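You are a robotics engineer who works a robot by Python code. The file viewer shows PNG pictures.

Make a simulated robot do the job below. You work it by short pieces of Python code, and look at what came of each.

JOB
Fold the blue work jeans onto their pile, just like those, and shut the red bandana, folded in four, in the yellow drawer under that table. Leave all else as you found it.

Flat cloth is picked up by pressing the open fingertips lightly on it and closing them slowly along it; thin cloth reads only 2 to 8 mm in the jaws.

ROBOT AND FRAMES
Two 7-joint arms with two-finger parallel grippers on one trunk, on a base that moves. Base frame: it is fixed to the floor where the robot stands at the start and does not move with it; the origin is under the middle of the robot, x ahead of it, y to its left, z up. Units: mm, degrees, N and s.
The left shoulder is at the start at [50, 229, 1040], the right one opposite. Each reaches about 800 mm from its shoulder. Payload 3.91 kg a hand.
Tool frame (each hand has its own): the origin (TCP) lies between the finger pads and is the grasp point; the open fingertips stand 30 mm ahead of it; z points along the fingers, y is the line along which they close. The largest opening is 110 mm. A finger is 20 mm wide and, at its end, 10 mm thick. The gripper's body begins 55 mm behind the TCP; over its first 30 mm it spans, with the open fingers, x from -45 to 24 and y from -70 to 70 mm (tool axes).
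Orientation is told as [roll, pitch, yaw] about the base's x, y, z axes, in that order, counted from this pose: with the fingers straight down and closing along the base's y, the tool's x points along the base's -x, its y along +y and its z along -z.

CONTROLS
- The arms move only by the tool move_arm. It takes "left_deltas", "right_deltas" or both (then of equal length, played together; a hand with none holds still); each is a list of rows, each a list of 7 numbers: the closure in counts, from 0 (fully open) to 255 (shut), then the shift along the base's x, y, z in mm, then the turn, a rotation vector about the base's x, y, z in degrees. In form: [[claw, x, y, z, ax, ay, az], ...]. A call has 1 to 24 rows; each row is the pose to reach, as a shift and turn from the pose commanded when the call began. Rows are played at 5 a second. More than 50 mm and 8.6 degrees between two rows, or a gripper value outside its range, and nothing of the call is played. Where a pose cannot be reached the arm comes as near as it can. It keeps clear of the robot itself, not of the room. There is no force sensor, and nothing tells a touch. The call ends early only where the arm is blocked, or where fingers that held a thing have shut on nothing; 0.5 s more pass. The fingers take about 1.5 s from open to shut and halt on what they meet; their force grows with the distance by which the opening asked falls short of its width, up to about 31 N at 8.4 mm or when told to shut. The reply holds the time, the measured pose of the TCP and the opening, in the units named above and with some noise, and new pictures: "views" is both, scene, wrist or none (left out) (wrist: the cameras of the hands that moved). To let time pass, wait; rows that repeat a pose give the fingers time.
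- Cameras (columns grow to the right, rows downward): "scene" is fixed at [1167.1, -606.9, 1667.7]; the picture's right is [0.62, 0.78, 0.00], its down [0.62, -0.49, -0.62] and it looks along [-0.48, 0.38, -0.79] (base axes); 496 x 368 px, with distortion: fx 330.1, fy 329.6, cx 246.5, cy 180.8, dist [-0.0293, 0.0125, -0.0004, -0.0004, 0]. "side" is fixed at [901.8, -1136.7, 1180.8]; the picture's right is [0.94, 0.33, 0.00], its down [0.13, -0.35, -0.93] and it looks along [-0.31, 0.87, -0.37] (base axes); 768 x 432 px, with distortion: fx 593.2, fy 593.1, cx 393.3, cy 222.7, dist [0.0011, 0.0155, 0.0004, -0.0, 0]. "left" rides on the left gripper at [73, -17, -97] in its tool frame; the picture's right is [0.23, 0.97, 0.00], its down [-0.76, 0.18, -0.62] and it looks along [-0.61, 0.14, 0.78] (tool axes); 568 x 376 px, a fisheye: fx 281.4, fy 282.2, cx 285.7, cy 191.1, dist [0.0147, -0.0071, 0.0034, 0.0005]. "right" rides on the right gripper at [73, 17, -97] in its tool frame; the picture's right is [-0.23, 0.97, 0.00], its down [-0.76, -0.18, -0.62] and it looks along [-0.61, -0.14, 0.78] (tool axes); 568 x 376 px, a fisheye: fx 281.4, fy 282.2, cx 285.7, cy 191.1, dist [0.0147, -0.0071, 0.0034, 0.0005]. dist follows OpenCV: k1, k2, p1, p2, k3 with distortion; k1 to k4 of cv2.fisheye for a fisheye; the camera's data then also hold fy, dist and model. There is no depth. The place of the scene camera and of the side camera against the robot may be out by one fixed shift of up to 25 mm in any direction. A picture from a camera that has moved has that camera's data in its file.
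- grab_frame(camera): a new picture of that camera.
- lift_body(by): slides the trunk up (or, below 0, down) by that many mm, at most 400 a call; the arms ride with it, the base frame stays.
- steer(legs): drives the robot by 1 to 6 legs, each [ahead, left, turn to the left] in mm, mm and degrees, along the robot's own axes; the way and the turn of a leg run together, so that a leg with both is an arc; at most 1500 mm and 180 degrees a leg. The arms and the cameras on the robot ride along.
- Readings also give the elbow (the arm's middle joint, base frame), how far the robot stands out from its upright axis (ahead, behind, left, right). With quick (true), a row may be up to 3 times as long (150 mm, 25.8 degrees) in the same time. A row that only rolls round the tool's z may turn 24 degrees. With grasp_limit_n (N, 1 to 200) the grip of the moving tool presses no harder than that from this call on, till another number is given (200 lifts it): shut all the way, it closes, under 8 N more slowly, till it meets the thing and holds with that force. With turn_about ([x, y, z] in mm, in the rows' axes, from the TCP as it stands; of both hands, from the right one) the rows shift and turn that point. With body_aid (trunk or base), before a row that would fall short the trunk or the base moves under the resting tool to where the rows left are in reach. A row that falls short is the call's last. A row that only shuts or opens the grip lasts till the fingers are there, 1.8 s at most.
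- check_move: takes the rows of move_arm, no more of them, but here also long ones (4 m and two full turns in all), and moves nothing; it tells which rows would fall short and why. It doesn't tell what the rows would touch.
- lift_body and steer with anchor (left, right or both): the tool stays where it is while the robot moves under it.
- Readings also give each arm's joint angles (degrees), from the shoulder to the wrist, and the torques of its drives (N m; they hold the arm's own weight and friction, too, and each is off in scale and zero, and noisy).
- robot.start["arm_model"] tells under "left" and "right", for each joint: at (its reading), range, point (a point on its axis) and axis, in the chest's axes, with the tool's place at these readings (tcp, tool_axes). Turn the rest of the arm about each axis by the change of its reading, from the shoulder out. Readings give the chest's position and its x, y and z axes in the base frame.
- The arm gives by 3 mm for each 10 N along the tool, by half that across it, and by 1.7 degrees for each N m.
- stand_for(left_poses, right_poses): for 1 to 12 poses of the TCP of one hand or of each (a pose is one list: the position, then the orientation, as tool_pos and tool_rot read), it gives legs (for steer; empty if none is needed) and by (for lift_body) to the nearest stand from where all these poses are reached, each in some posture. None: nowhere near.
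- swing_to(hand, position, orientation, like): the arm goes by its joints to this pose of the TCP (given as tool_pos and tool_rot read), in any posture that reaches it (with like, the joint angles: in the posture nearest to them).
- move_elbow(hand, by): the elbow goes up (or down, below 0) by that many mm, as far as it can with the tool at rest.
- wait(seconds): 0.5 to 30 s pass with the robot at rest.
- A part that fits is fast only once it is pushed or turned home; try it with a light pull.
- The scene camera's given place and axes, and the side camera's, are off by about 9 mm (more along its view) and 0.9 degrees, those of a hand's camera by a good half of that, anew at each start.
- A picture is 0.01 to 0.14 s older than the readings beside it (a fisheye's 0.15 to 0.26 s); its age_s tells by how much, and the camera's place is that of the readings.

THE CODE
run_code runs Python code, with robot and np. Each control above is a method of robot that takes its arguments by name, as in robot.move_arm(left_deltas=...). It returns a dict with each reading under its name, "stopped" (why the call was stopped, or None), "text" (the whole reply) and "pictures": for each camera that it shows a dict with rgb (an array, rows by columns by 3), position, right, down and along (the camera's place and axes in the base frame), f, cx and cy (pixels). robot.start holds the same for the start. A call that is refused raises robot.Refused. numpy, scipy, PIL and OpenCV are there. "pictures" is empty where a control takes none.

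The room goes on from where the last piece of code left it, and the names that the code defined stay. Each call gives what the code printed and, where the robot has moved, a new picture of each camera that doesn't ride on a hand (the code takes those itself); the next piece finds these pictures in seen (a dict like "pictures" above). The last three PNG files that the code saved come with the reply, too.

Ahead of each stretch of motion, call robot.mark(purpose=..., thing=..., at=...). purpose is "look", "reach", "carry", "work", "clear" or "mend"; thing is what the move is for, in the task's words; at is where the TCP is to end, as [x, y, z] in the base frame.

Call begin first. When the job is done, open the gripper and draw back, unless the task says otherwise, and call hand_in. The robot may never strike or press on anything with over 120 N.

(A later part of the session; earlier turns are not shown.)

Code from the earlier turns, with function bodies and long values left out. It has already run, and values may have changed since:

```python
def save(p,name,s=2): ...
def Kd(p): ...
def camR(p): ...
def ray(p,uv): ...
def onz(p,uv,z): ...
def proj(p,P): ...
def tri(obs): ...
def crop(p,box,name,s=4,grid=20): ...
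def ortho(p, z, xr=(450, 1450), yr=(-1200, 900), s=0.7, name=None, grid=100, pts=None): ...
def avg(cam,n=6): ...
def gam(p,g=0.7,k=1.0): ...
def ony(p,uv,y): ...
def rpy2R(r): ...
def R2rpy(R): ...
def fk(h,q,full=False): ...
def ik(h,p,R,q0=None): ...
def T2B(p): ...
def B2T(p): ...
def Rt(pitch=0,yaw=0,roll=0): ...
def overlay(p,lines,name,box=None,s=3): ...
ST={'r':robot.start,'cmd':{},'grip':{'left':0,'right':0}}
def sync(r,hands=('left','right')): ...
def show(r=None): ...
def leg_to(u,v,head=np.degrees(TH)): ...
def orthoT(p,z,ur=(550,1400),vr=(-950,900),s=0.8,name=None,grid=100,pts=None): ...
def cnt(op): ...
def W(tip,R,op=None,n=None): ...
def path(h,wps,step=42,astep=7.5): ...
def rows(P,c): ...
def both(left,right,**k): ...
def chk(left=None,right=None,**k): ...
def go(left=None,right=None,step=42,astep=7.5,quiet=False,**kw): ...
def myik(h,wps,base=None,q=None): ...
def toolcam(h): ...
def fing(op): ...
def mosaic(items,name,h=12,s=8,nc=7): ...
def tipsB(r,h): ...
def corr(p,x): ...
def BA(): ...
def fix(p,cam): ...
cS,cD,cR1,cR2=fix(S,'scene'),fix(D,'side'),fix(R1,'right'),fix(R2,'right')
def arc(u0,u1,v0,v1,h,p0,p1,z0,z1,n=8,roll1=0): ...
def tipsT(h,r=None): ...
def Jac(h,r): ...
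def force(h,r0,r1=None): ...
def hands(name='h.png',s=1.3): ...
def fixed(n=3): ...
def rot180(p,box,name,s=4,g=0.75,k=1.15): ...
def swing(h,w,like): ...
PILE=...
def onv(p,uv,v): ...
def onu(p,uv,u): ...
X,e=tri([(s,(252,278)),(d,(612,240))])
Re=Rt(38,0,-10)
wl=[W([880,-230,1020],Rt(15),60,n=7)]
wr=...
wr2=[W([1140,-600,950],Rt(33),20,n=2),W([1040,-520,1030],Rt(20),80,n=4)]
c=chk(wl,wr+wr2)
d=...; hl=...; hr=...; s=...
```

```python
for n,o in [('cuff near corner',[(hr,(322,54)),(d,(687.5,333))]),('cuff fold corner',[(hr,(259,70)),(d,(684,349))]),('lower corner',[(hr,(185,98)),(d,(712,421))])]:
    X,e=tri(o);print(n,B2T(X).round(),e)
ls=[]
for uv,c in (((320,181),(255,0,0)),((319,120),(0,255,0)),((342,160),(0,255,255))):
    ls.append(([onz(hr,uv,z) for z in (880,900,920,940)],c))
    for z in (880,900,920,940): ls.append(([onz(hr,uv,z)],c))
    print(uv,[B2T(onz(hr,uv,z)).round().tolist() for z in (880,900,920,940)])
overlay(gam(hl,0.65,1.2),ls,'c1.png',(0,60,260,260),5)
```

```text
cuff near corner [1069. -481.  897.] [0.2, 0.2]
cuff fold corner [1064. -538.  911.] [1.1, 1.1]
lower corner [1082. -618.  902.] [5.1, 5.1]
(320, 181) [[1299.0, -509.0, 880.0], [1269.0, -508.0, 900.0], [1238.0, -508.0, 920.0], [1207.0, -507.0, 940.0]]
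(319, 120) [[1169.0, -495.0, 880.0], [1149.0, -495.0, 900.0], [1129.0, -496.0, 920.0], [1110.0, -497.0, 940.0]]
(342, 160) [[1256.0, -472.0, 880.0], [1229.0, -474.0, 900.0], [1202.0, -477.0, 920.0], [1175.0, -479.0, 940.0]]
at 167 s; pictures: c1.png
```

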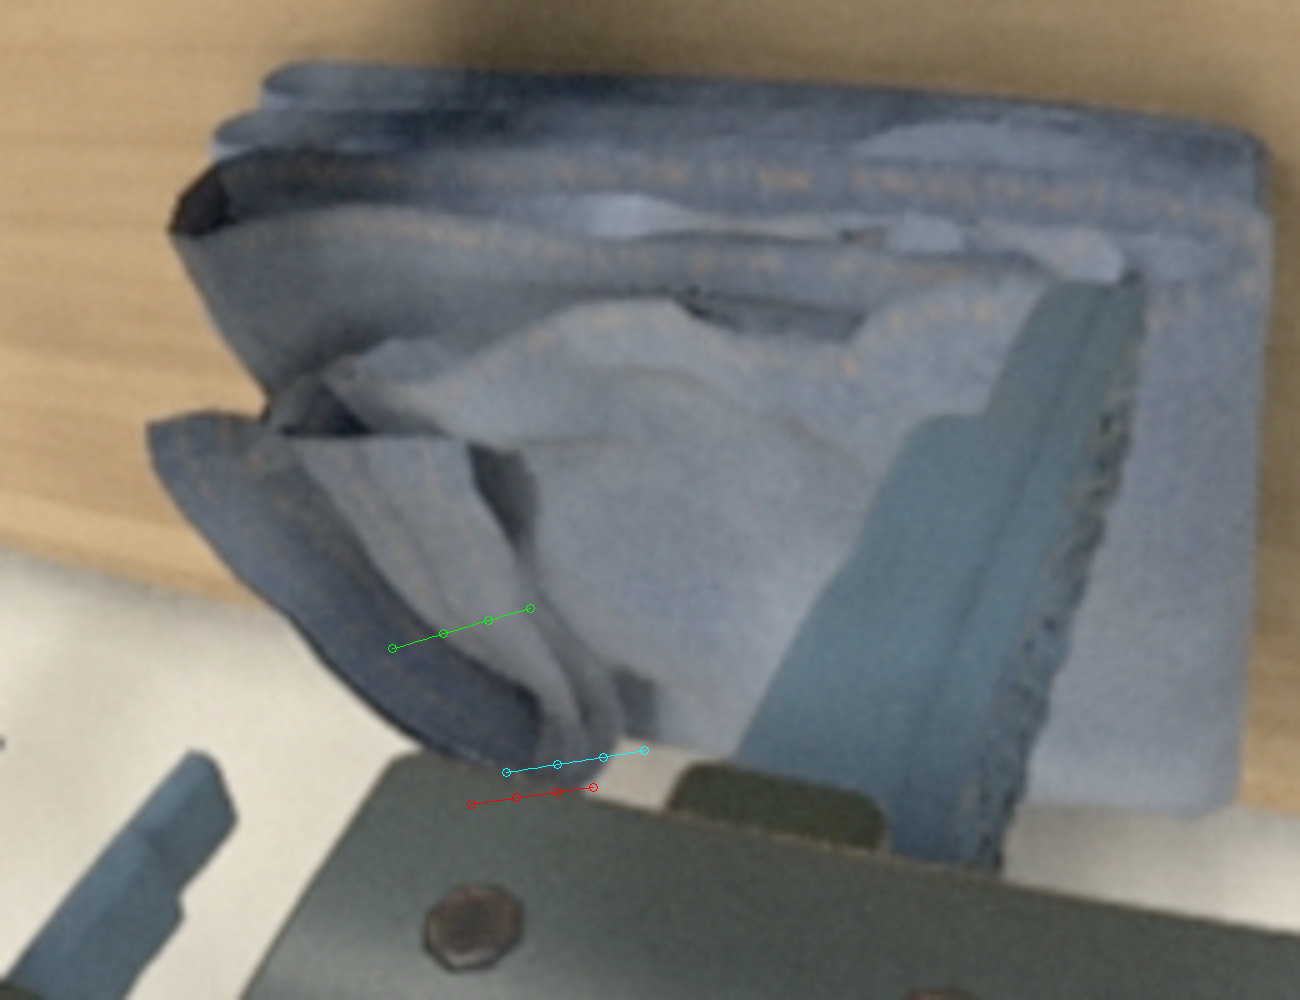

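```python
for n,o in [('corner LR',[(hr,(322,54)),(hl,(94,148))]),('corner LD',[(d,(687.5,333)),(hl,(94,148))]),('fold corner LR',[(hr,(259,70)),(hl,(57,146.5))]),('lower corner LR',[(hr,(185,98)),(hl,(29.5,145))]),('knee LR',[(hr,(193,11)),(hl,(34,106))])]:
    X,e=tri(o);print(n,B2T(X).round(),e)
ls=[]
for uv,c in (((319,120),(0,255,0)),((323,85),(255,0,0)),((329,145),(0,255,255))):
    ls.append(([onz(hr,uv,z) for z in (880,900,920,940)],c))
    for z in (880,900,920,940): ls.append(([onz(hr,uv,z)],c))
overlay(gam(d,0.65,1.2),ls,'c1.png',(620,260,768,432),6)
crop(gam(hr,0.65,1.2),(160,20,380,200),'c2.png',5)
```

```text
corner LR [1075. -481.  888.] [0.4, 0.4]
corner LD [1069. -476.  893.] [0.9, 0.9]
fold corner LR [1066. -540.  904.] [1.4, 1.4]
lower corner LR [1081. -620.  896.] [1.1, 1.1]
knee LR [1004. -577.  883.] [2.9, 2.9]
at 167 s; pictures: c1.png, c2.png
```

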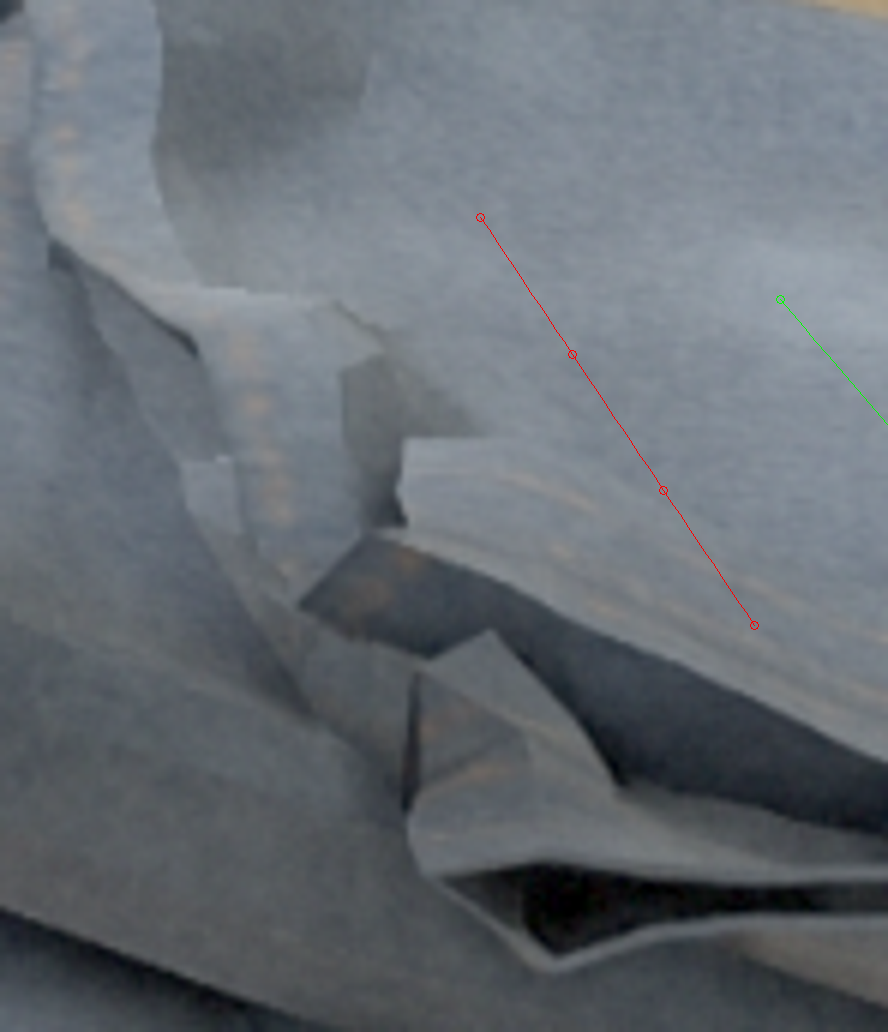

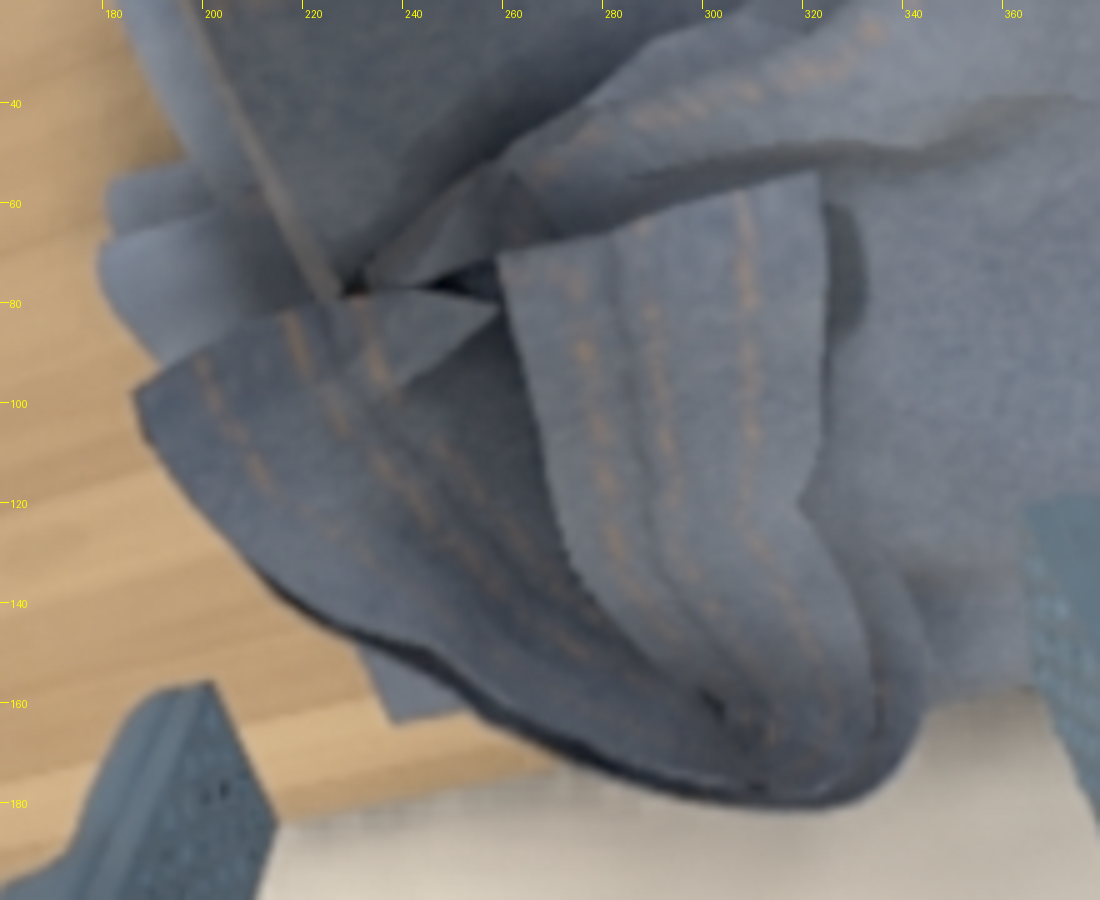

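```python
for pe in (46,49,52):
    Re=Rt(pe,0,0)
    wr=[W([1185,-448,960],Re,4,n=5),W([1203,-448,903],Re,4,n=2),W([1208,-520,901],Re,n=3),W([1214,-570,902],Re,n=2),W([1216,-612,900],Re,n=2)]
    wr2=[W([1190,-622,950],Rt(42),20,n=2),W([1045,-540,1030],Rt(20),80,n=5)]
    c=chk(None,wr+wr2)
    if 'short' not in c['text']: break
if 'short' not in c['text']:
    robot.mark(purpose='mend',thing='blue work jeans',at=wr[-1]['p'].tolist())
    go(None,wr+wr2)
    s,d=fixed(2);overlay(gam(d,0.6,1.2),[[T2B([u,v,845]) for u,v in PILE]],'c1.png',(560,200,768,432),4);hl=fix(avg('left',3),'left');hr=fix(avg('right',3),'right');rot180(hr,(0,0,568,300),'c2.png',2.5)
    rot180(hl,(0,50,290,270),'c3.png',4)
```

```text
21 rows: every row is in reach
t 171.5 stopped None base [ 439.7 -409.3] -6.1 chest z 1140.9
  left T [ 871.7 -229.6 1049.1] tip [ 879.5 -229.7 1020.1] err [-0.5  0.4  0.1] open 59.7 q [88.0, 46.0, -69.0, 118.0, 83.0, -102.0, 68.0] tau [10.07, -0.62, 5.45, -0.53, -0.23, 0.03, -0.09]
  right T [1034.2 -539.7 1058.4] tip [1044.5 -539.6 1030.2] err [-0.5  0.3  0.2] open 80.0 q [104.0, 28.0, -94.0, 79.0, 86.0, -82.0, 51.0] tau [14.6, -1.19, 6.29, -0.48, -0.08, 0.16, -0.06]
at 172 s; pictures: scene, side, c1.png, c2.png, c3.png
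```

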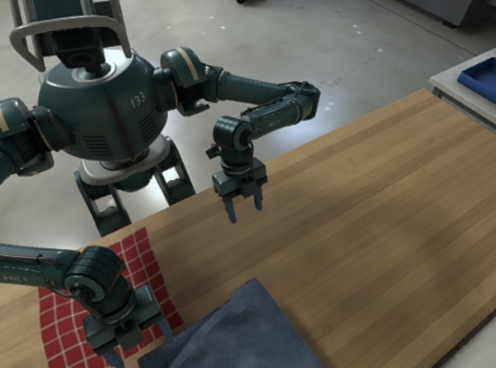

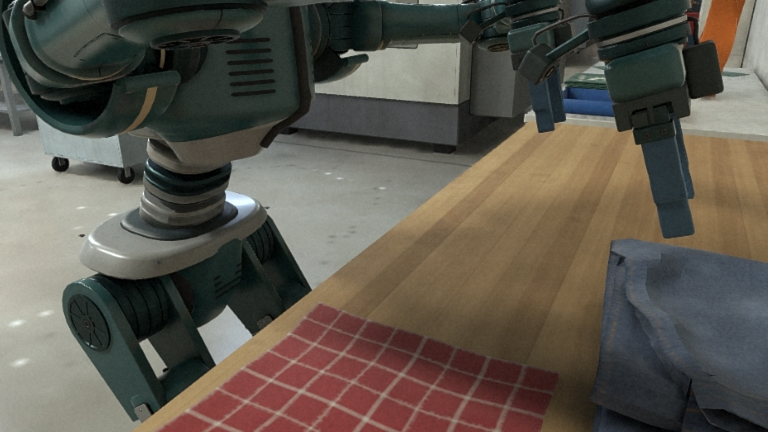

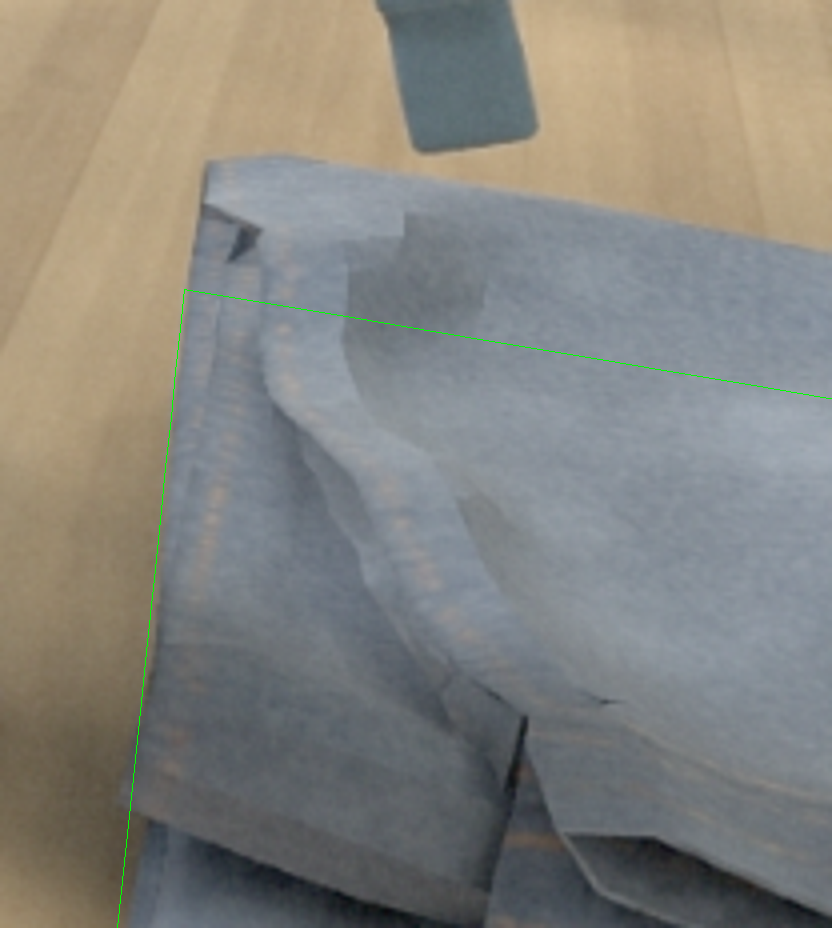

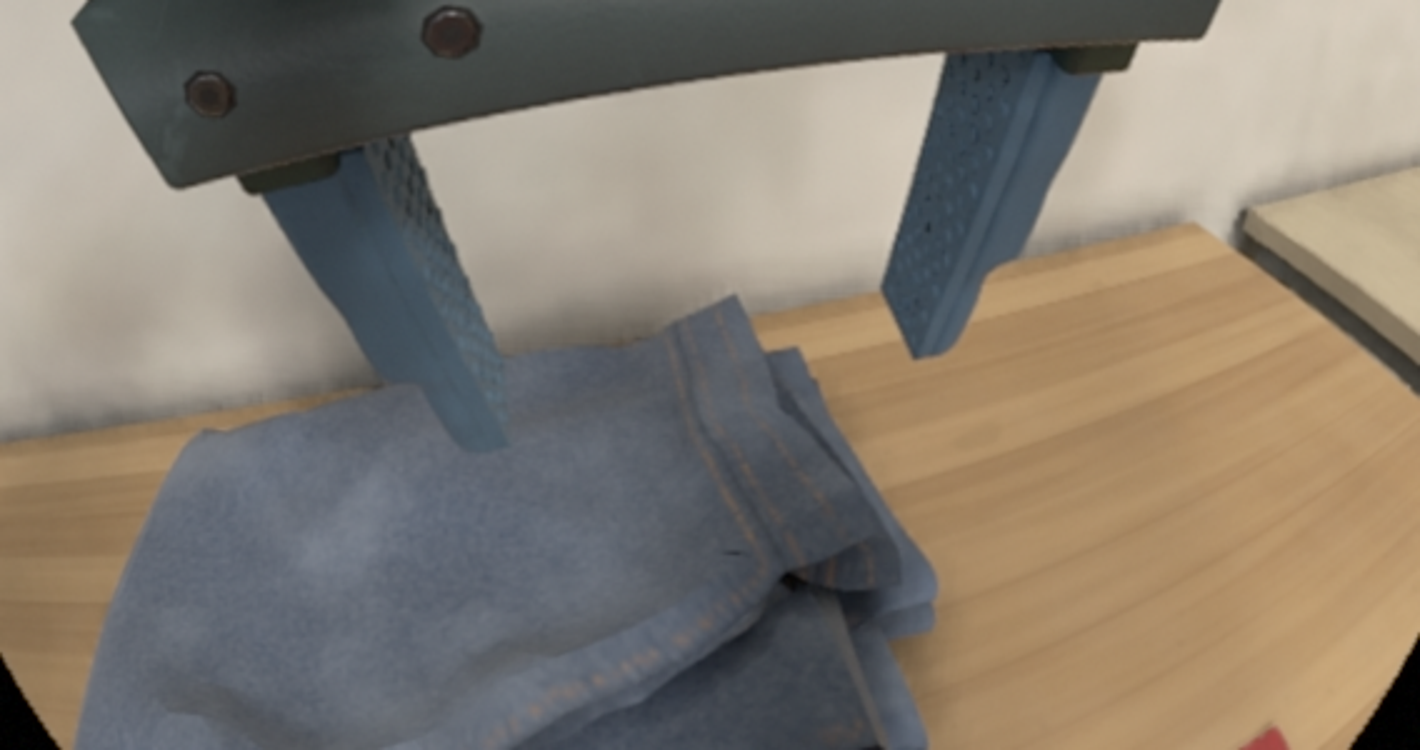

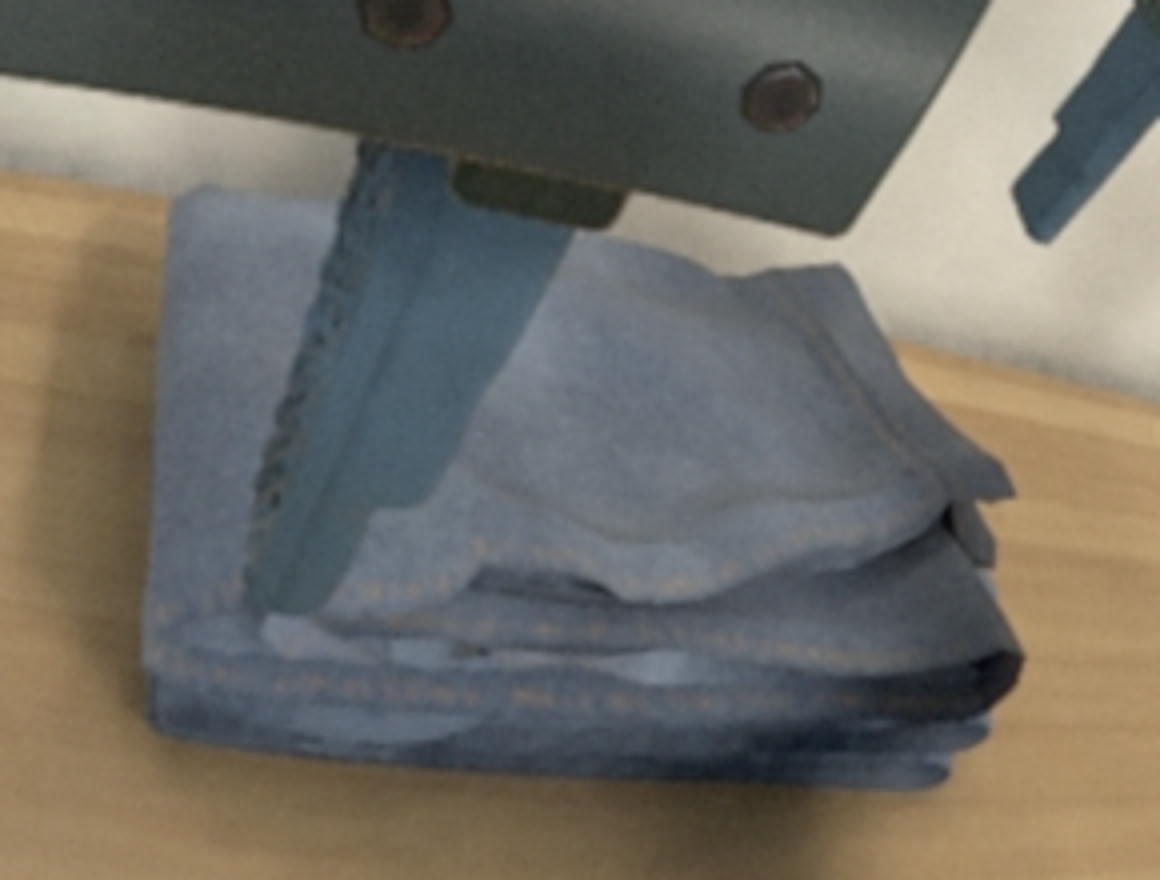

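```python
orthoT(gam(hr),893,ur=(930,1330),vr=(-720,-200),s=2.2,grid=50,name='c1.png',pts=PILE)
orthoT(gam(cS),803,ur=(580,1000),vr=(-830,-400),s=2.2,grid=50,name='c2.png')
print([B2T(onz(cS,uv,803)).round(1) for uv in [(145.6,226.3),(183.5,322),(34.7,273.5)]],B2T(onz(cR2,(10,82),803)).round(1))
for n,o in [('waist near corner',[(hr,(568-1-880/2.5,300-1-535/2.5)),(hl,(290-1-1012/4,270-1-497/4))]),('waist far',[(hr,(568-1-736/2.5,300-1-295/2.5)),(hl,(290-1-838/4,270-1-263/4))]),('far left',[(hr,(568-1-203/2.5,300-1-431/2.5)),(hl,(290-1-205/4,270-1-185/4))])]:
    X,e=tri(o);print(n,B2T(X).round(),e)
orthoT(gam(cD),803,ur=(580,1000),vr=(-830,-400),s=2.2,grid=50,name='c3.png')
```

```text
[array([ 637.2, -441.4,  803. ]), array([ 953.7, -461.1,  803. ]), array([ 623.2, -760.9,  803. ])] [ 944.6 -777.4  803. ]
waist near corner [1082. -606.  893.] [0.4, 0.4]
waist far [1269. -596.  885.] [1.0, 1.0]
far left [1246. -251.  871.] [1.7, 1.7]
at 172 s; pictures: c1.png, c2.png, c3.png
```

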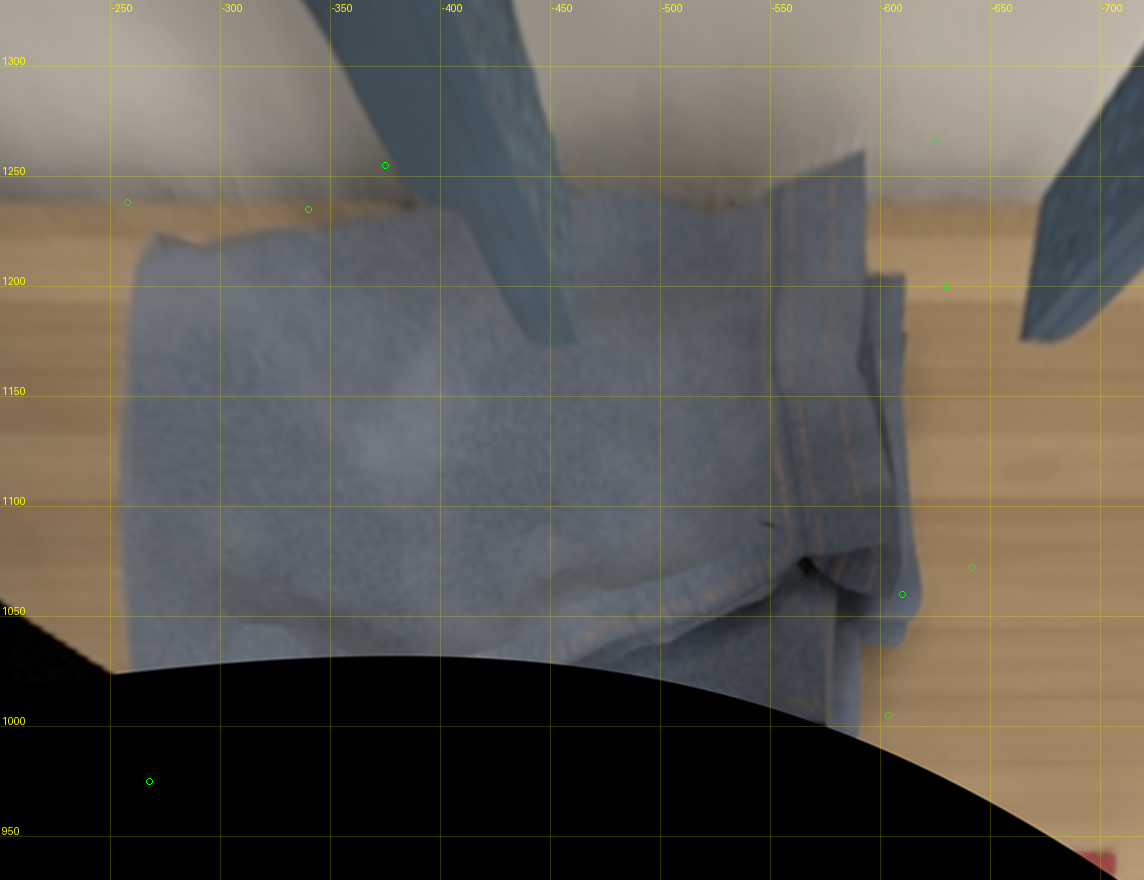

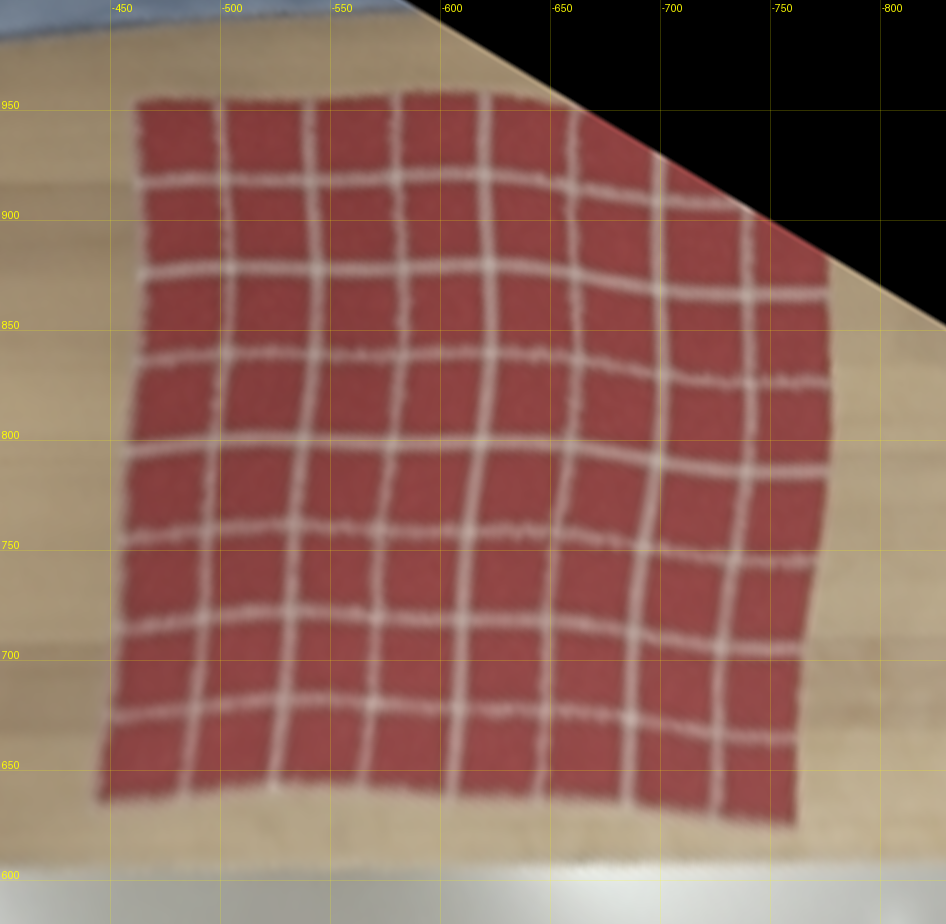

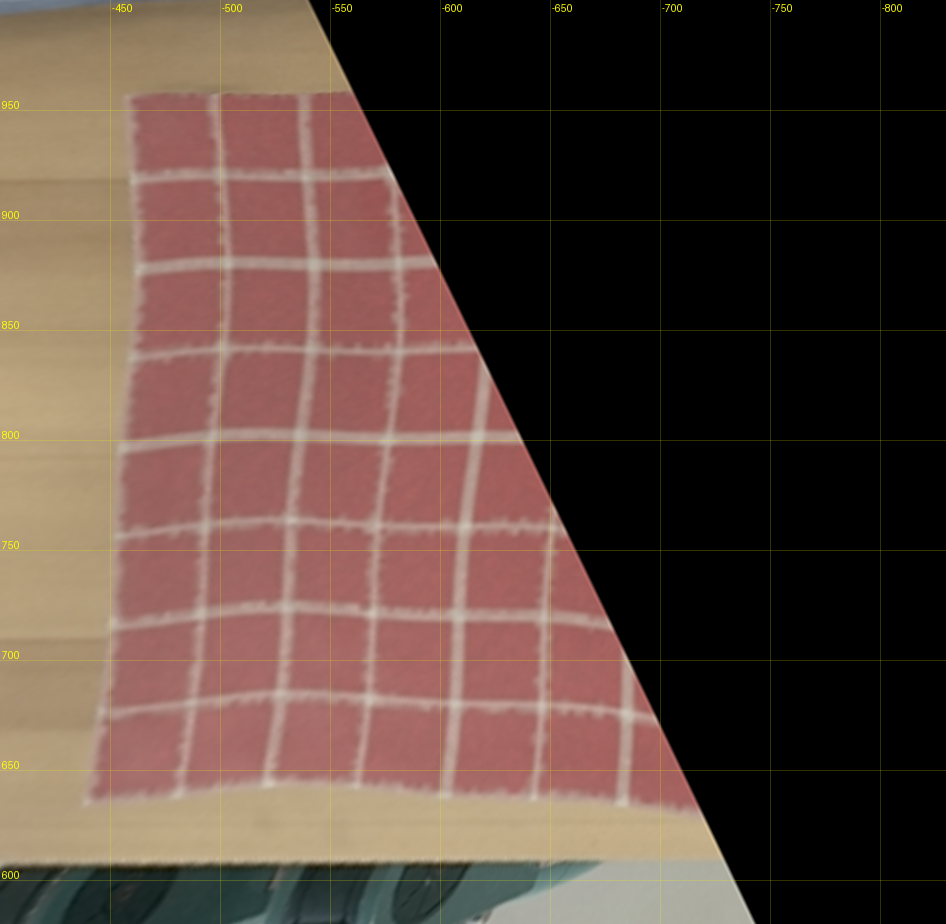

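```python
robot.mark(purpose='reach',thing='red bandana',at=W([916,-764,802],Rt(0,90))['p'].tolist())
lg=leg_to(330,-606);print(lg)
r=robot.steer(legs=[[-85,0,0],[lg[0]+85,lg[1],lg[2]]]);sync(r);show()
wl=[W([880,-465,930],Rt(0,-70),40,n=9),W([905,-474,850],Rt(0,-90),40,n=4)]
wr=[W([910,-760,930],Rt(0,70),40,n=9),W([912,-764,850],Rt(0,90),40,n=4)]
c=chk(wl+[W([926,-474,800],Rt(0,-90))],wr+[W([916,-764,800],Rt(0,90))])
if 'short' not in c['text'] and not r['stopped']:
    go(wl,wr);r6=ST['r']
    hl=fix(avg('left',3),'left');hr=fix(avg('right',3),'right')
    orthoT(gam(hl),803,ur=(800,1050),vr=(-600,-380),s=3.5,grid=50,name='c1.png',pts=tipsT('left'))
    orthoT(gam(hr),803,ur=(800,1050),vr=(-860,-640),s=3.5,grid=50,name='c2.png',pts=tipsT('right'));hands('c3.png',1.4)
```

```text
[-110.18352593750468, -196.370813749929, -0.3000000000000007]
t 174.7 stopped None base [ 329.1 -605.7] -6.2 chest z 1141.0
  left T [ 761.4 -431.8 1049.1] tip [ 769.1 -432.  1020.1] err [0. 0. 0.] open 59.7 q [88.0, 46.0, -69.0, 118.0, 83.0, -102.0, 68.0] tau [9.81, -0.04, 5.51, -0.58, -0.21, 0.11, -0.11]
  right T [ 922.7 -742.7 1058.4] tip [ 933.  -742.6 1030.2] err [0. 0. 0.] open 80.0 q [104.0, 28.0, -94.0, 79.0, 86.0, -82.0, 51.0] tau [15.74, -1.14, 6.09, -0.1, -0.17, 0.13, 0.0]
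15 rows: every row is in reach
t 177.7 stopped None base [ 329.1 -606. ] -6.2 chest z 1143.4
  left T [ 904.6 -474.3  879.4] tip [ 904.5 -474.2  849.4] err [-0.4 -0.3 -0.6] open 39.7 q [78.0, 20.0, -82.0, 63.0, 78.0, -88.0, -48.0] tau [15.44, 0.08, 5.19, 1.08, -0.14, -0.11, -0.05]
  right T [ 911.7 -763.9  879.2] tip [ 911.6 -764.   849.2] err [-0.3  0.1 -0.8] open 40.1 q [86.0, 23.0, -97.0, 62.0, 91.0, -81.0, -51.0] tau [16.95, -0.07, 5.5, 1.15, -0.02, -0.07, 0.01]
at 178 s; pictures: scene, side, c1.png, c2.png, c3.png
```

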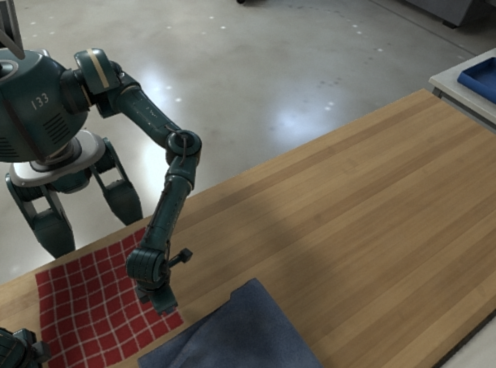

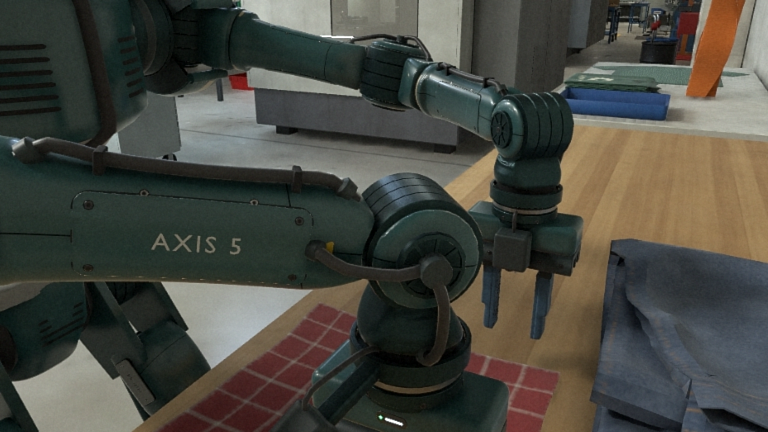

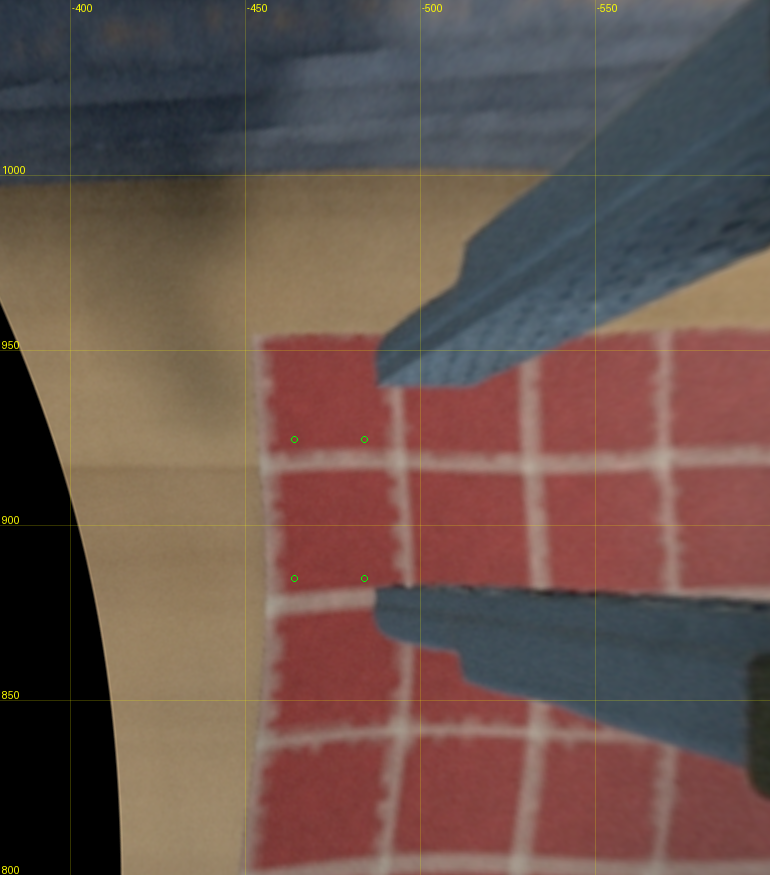

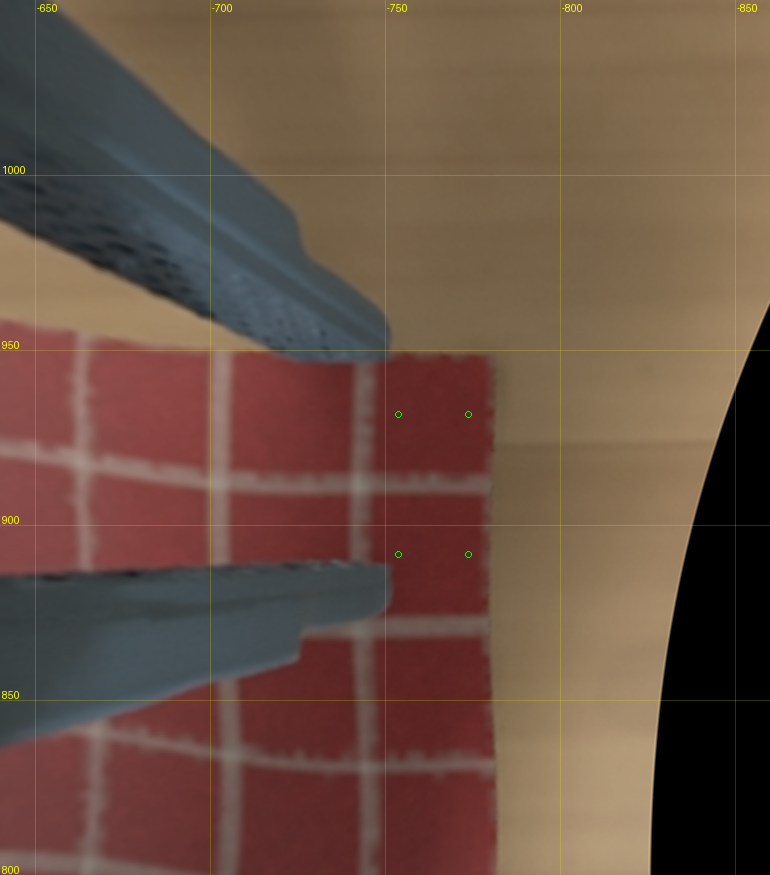

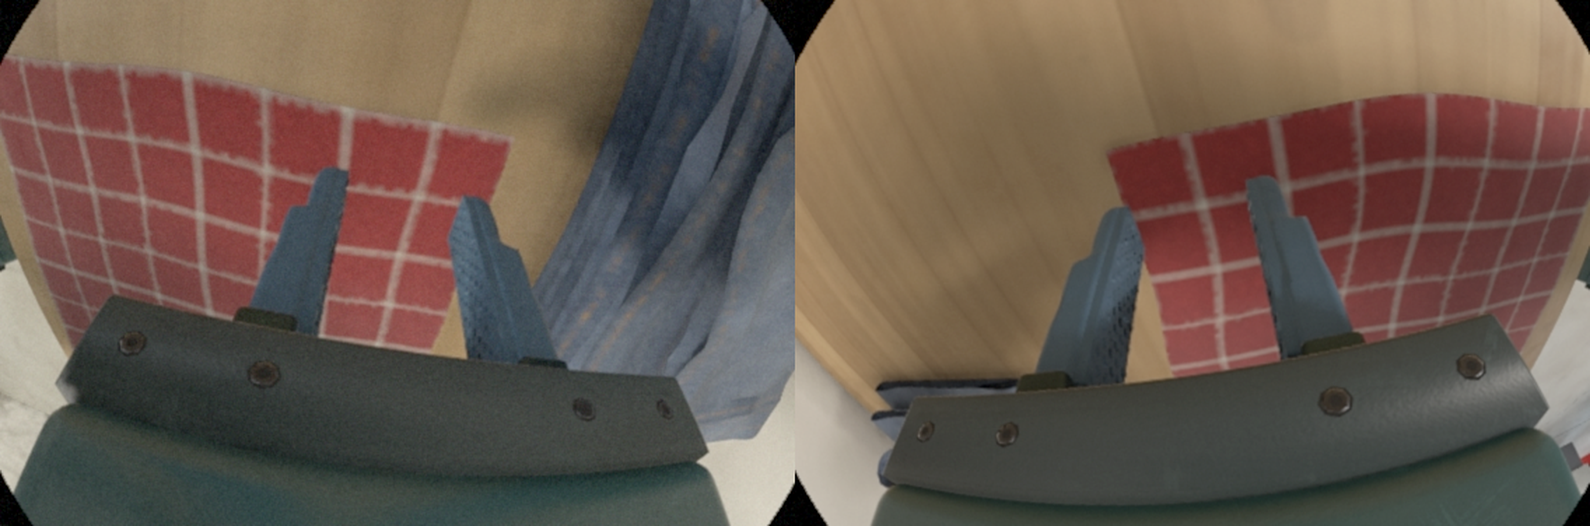

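```python
go([W([925,-470,815],Rt(0,-90),40,n=2),W([925,-470,799],Rt(0,-90),40,n=3)],[W([919,-767,815],Rt(0,90),40,n=2),W([919,-767,799],Rt(0,90),40,n=3)])
e=[ST['r'][h+'_tool_pos'][2]-ST['cmd'][h][0][2] for h in ('left','right')];print(e,force('left',r6),force('right',r6))
hands('c3.png',1.4)
```

```text
t 179.8 stopped None base [ 329.1 -606. ] -6.2 chest z 1143.4
  left T [ 925.3 -469.9  829.2] tip [ 925.4 -469.9  799.2] err [0.3 0.1 0.2] open 39.7 q [74.0, 15.0, -82.0, 50.0, 76.0, -82.0, -55.0] tau [15.03, -1.2, 4.45, 0.82, -0.07, -0.04, -0.13]
  right T [ 919.8 -767.3  833.1] tip [ 919.9 -767.3  803.1] err [ 0.8 -0.3  4.1] open 39.9 q [81.0, 20.0, -97.0, 56.0, 88.0, -76.0, -54.0] tau [11.95, 0.21, 2.72, 0.83, -0.06, 0.16, 0.02]
[np.float64(0.20000000000004547), np.float64(4.100000000000023)] [-1.3  1.6  2. ] [-1.2  0.3 10.2]
at 180 s; pictures: scene, side, c3.png
```

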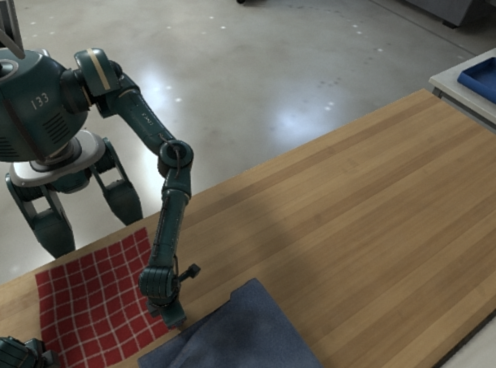

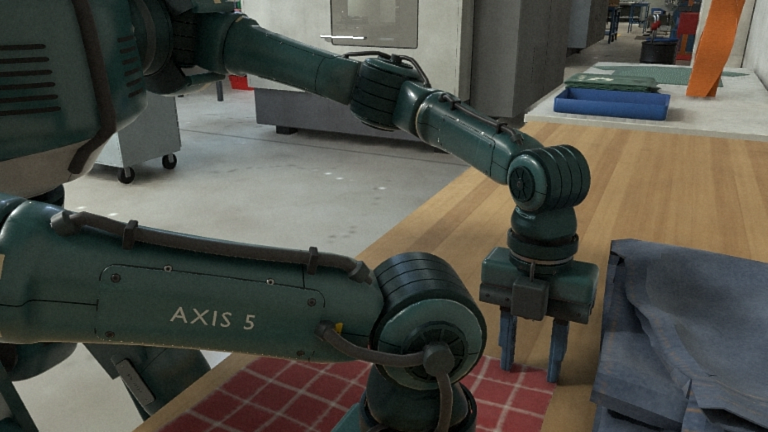

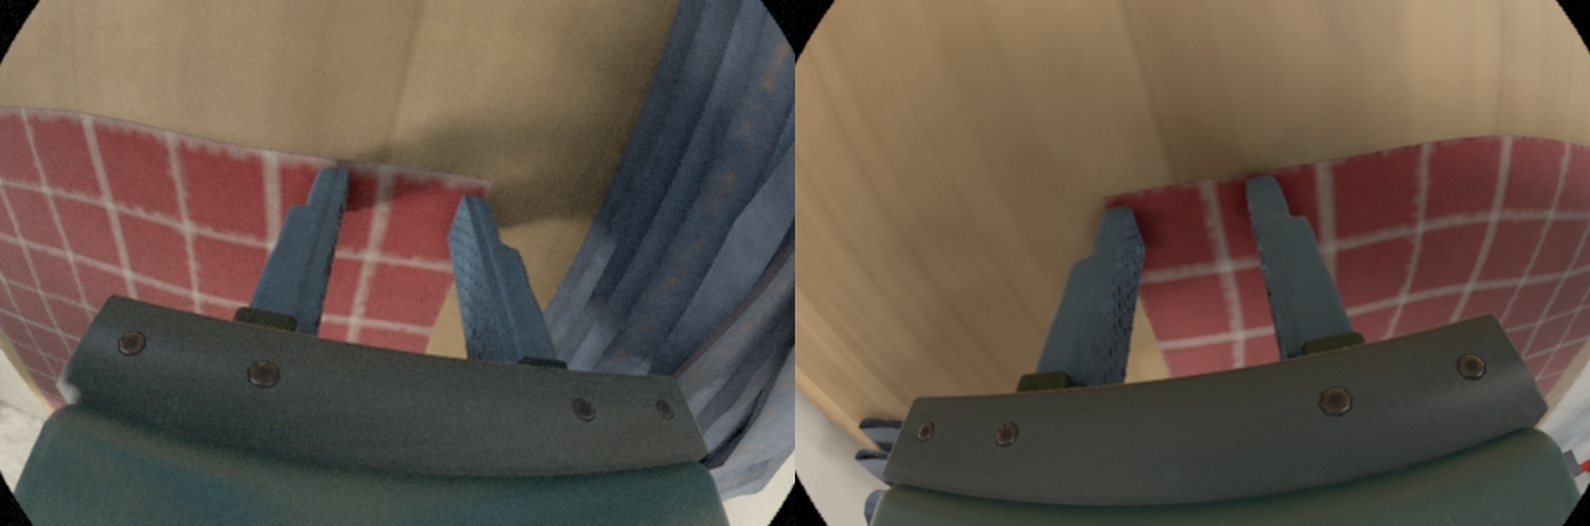

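```python
show()
print(ST['grip'])
```

```text
t 179.8 stopped None base [ 329.1 -606. ] -6.2 chest z 1143.4
  left T [ 925.3 -469.9  829.2] tip [ 925.4 -469.9  799.2] err [0.3 0.1 0.2] open 39.7 q [74.0, 15.0, -82.0, 50.0, 76.0, -82.0, -55.0] tau [15.03, -1.2, 4.45, 0.82, -0.07, -0.04, -0.13]
  right T [ 919.8 -767.3  833.1] tip [ 919.9 -767.3  803.1] err [ 0.8 -0.3  4.1] open 39.9 q [81.0, 20.0, -97.0, 56.0, 88.0, -76.0, -54.0] tau [11.95, 0.21, 2.72, 0.83, -0.06, 0.16, 0.02]
{'left': 162.27272727272728, 'right': 162.27272727272728}
at 180 s; pictures: none, as the robot has not moved
```

```python
sc,sd=fixed()
crop(sd,(0,100,768,432),'a.png',1.8)
hl,hr=hands('h.png',1.3)
crop(sc,(100,100,400,368),'b.png',3)
```

```text
at 180 s; pictures: a.png, h.png, b.png
```

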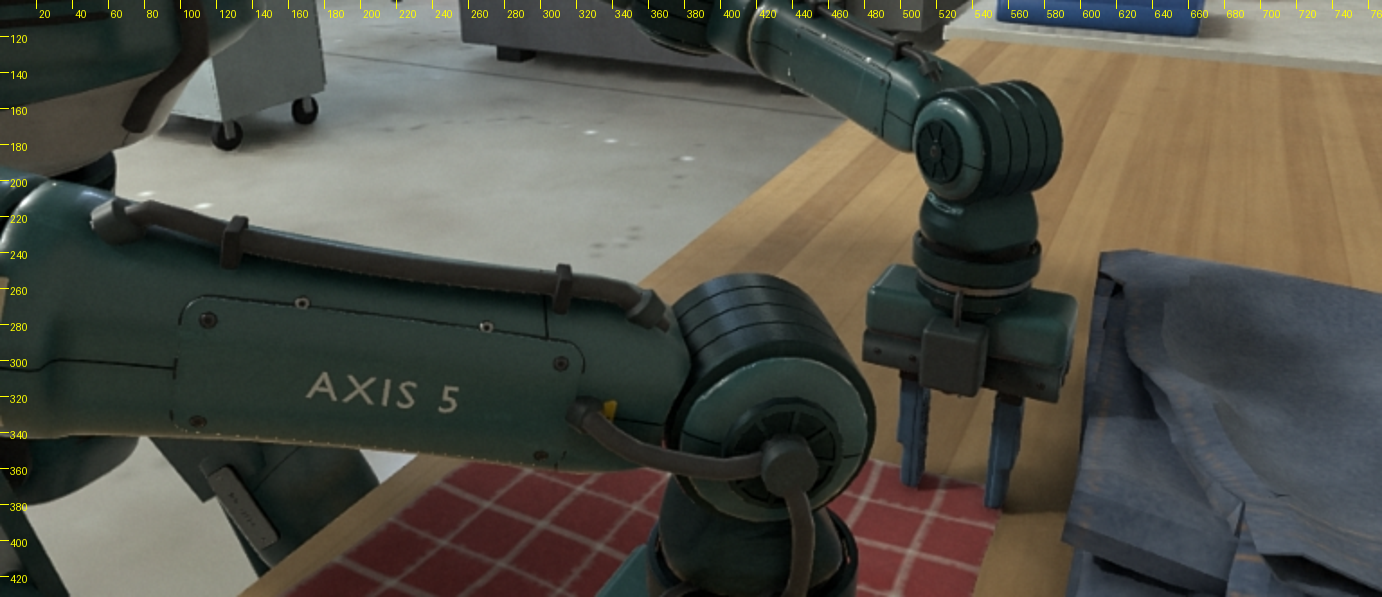

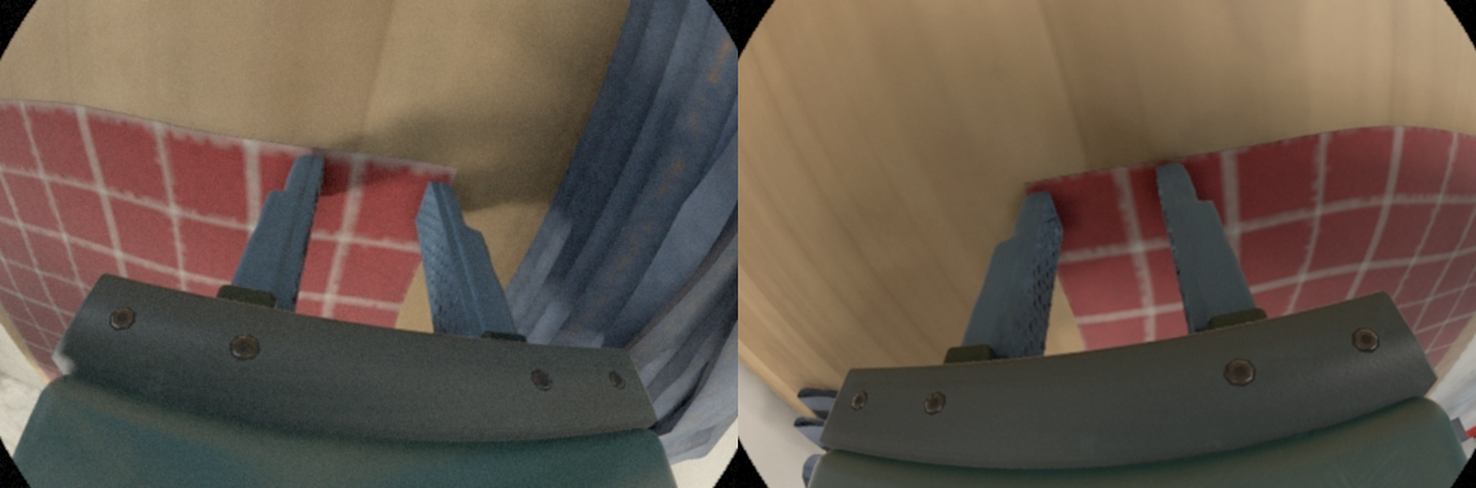

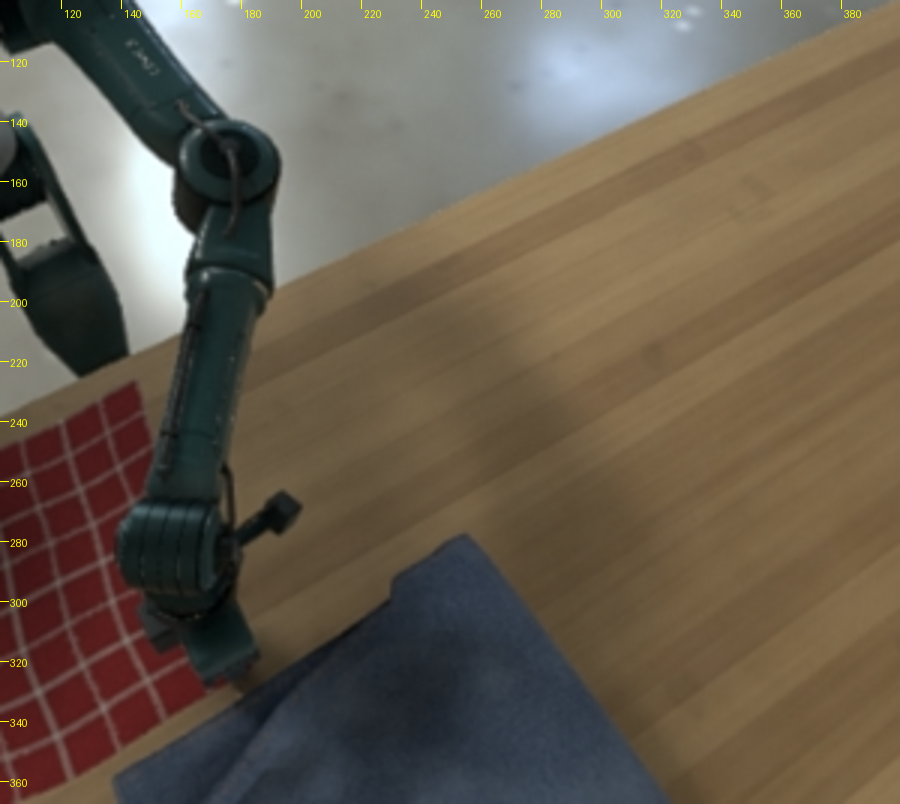

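```python
r0=ST['r']
RL=Rt(0,-90);RR=Rt(0,90)
go([W((925,-470,794.5),RL,40,n=1)],[W((919,-767,799.5),RR,40,n=1)])
print(force('left',r0))
```

```text
t 180.3 stopped None base [ 329.1 -606. ] -6.2 chest z 1143.5
  left T [ 925.8 -470.5  828.1] tip [ 925.9 -470.5  798.1] err [ 0.8 -0.5  3.6] open 39.7 q [74.0, 15.0, -82.0, 50.0, 76.0, -82.0, -55.0] tau [11.78, -1.08, 2.94, 0.62, 0.01, 0.11, -0.15]
  right T [ 919.4 -767.2  833.2] tip [ 919.6 -767.2  803.2] err [ 0.4 -0.2  3.7] open 40.0 q [81.0, 20.0, -97.0, 56.0, 88.0, -76.0, -54.0] tau [12.37, -0.69, 3.31, 0.58, 0.24, -0.19, -0.02]
[-0.   0.2  6. ]
at 180 s; pictures: scene, side
```

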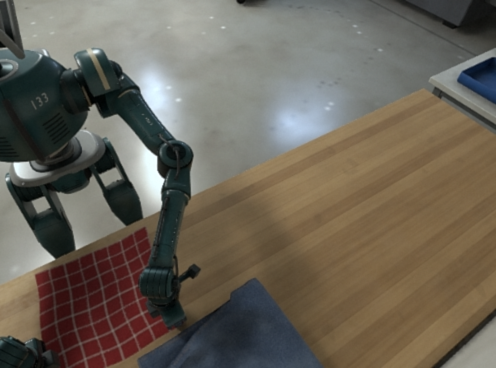

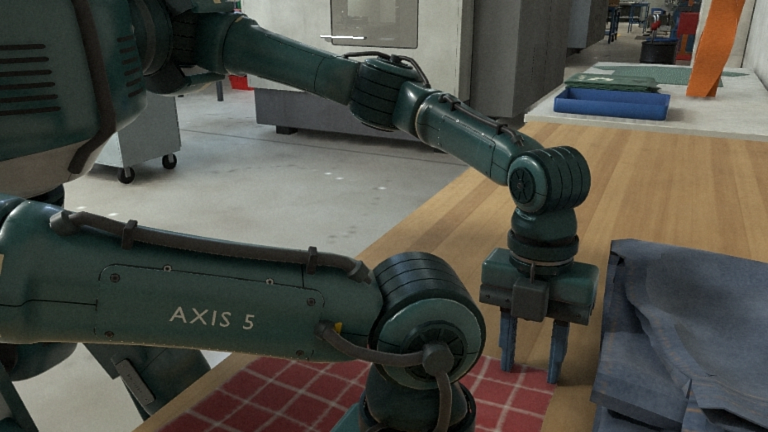

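```python
go([W((910,-470,794.5),RL,0,n=8),W((910,-470,794.5),RL,0,n=1)],[W((904,-767,799.5),RR,0,n=8),W((904,-767,799.5),RR,0,n=1)])
hl,hr=hands('h.png',1.3)
sc,sd=fixed()
crop(sd,(300,250,768,432),'a.png',3)
```

```text
t 182.2 stopped None base [ 329.1 -606. ] -6.2 chest z 1140.4
  left T [ 911.9 -471.6  828. ] tip [ 912.1 -471.6  798. ] err [ 1.9 -1.6  3.5] open 4.3 q [74.0, 18.0, -84.0, 57.0, 77.0, -82.0, -51.0] tau [11.44, 0.32, 3.06, 0.51, -0.01, -0.03, -0.11]
  right T [ 904.9 -766.8  833.6] tip [ 905.2 -766.8  803.6] err [0.9 0.2 4.1] open 1.9 q [82.0, 23.0, -100.0, 63.0, 89.0, -75.0, -50.0] tau [11.4, -0.47, 3.31, 0.43, 0.18, -0.31, -0.01]
at 182 s; pictures: scene, side, h.png, a.png
```

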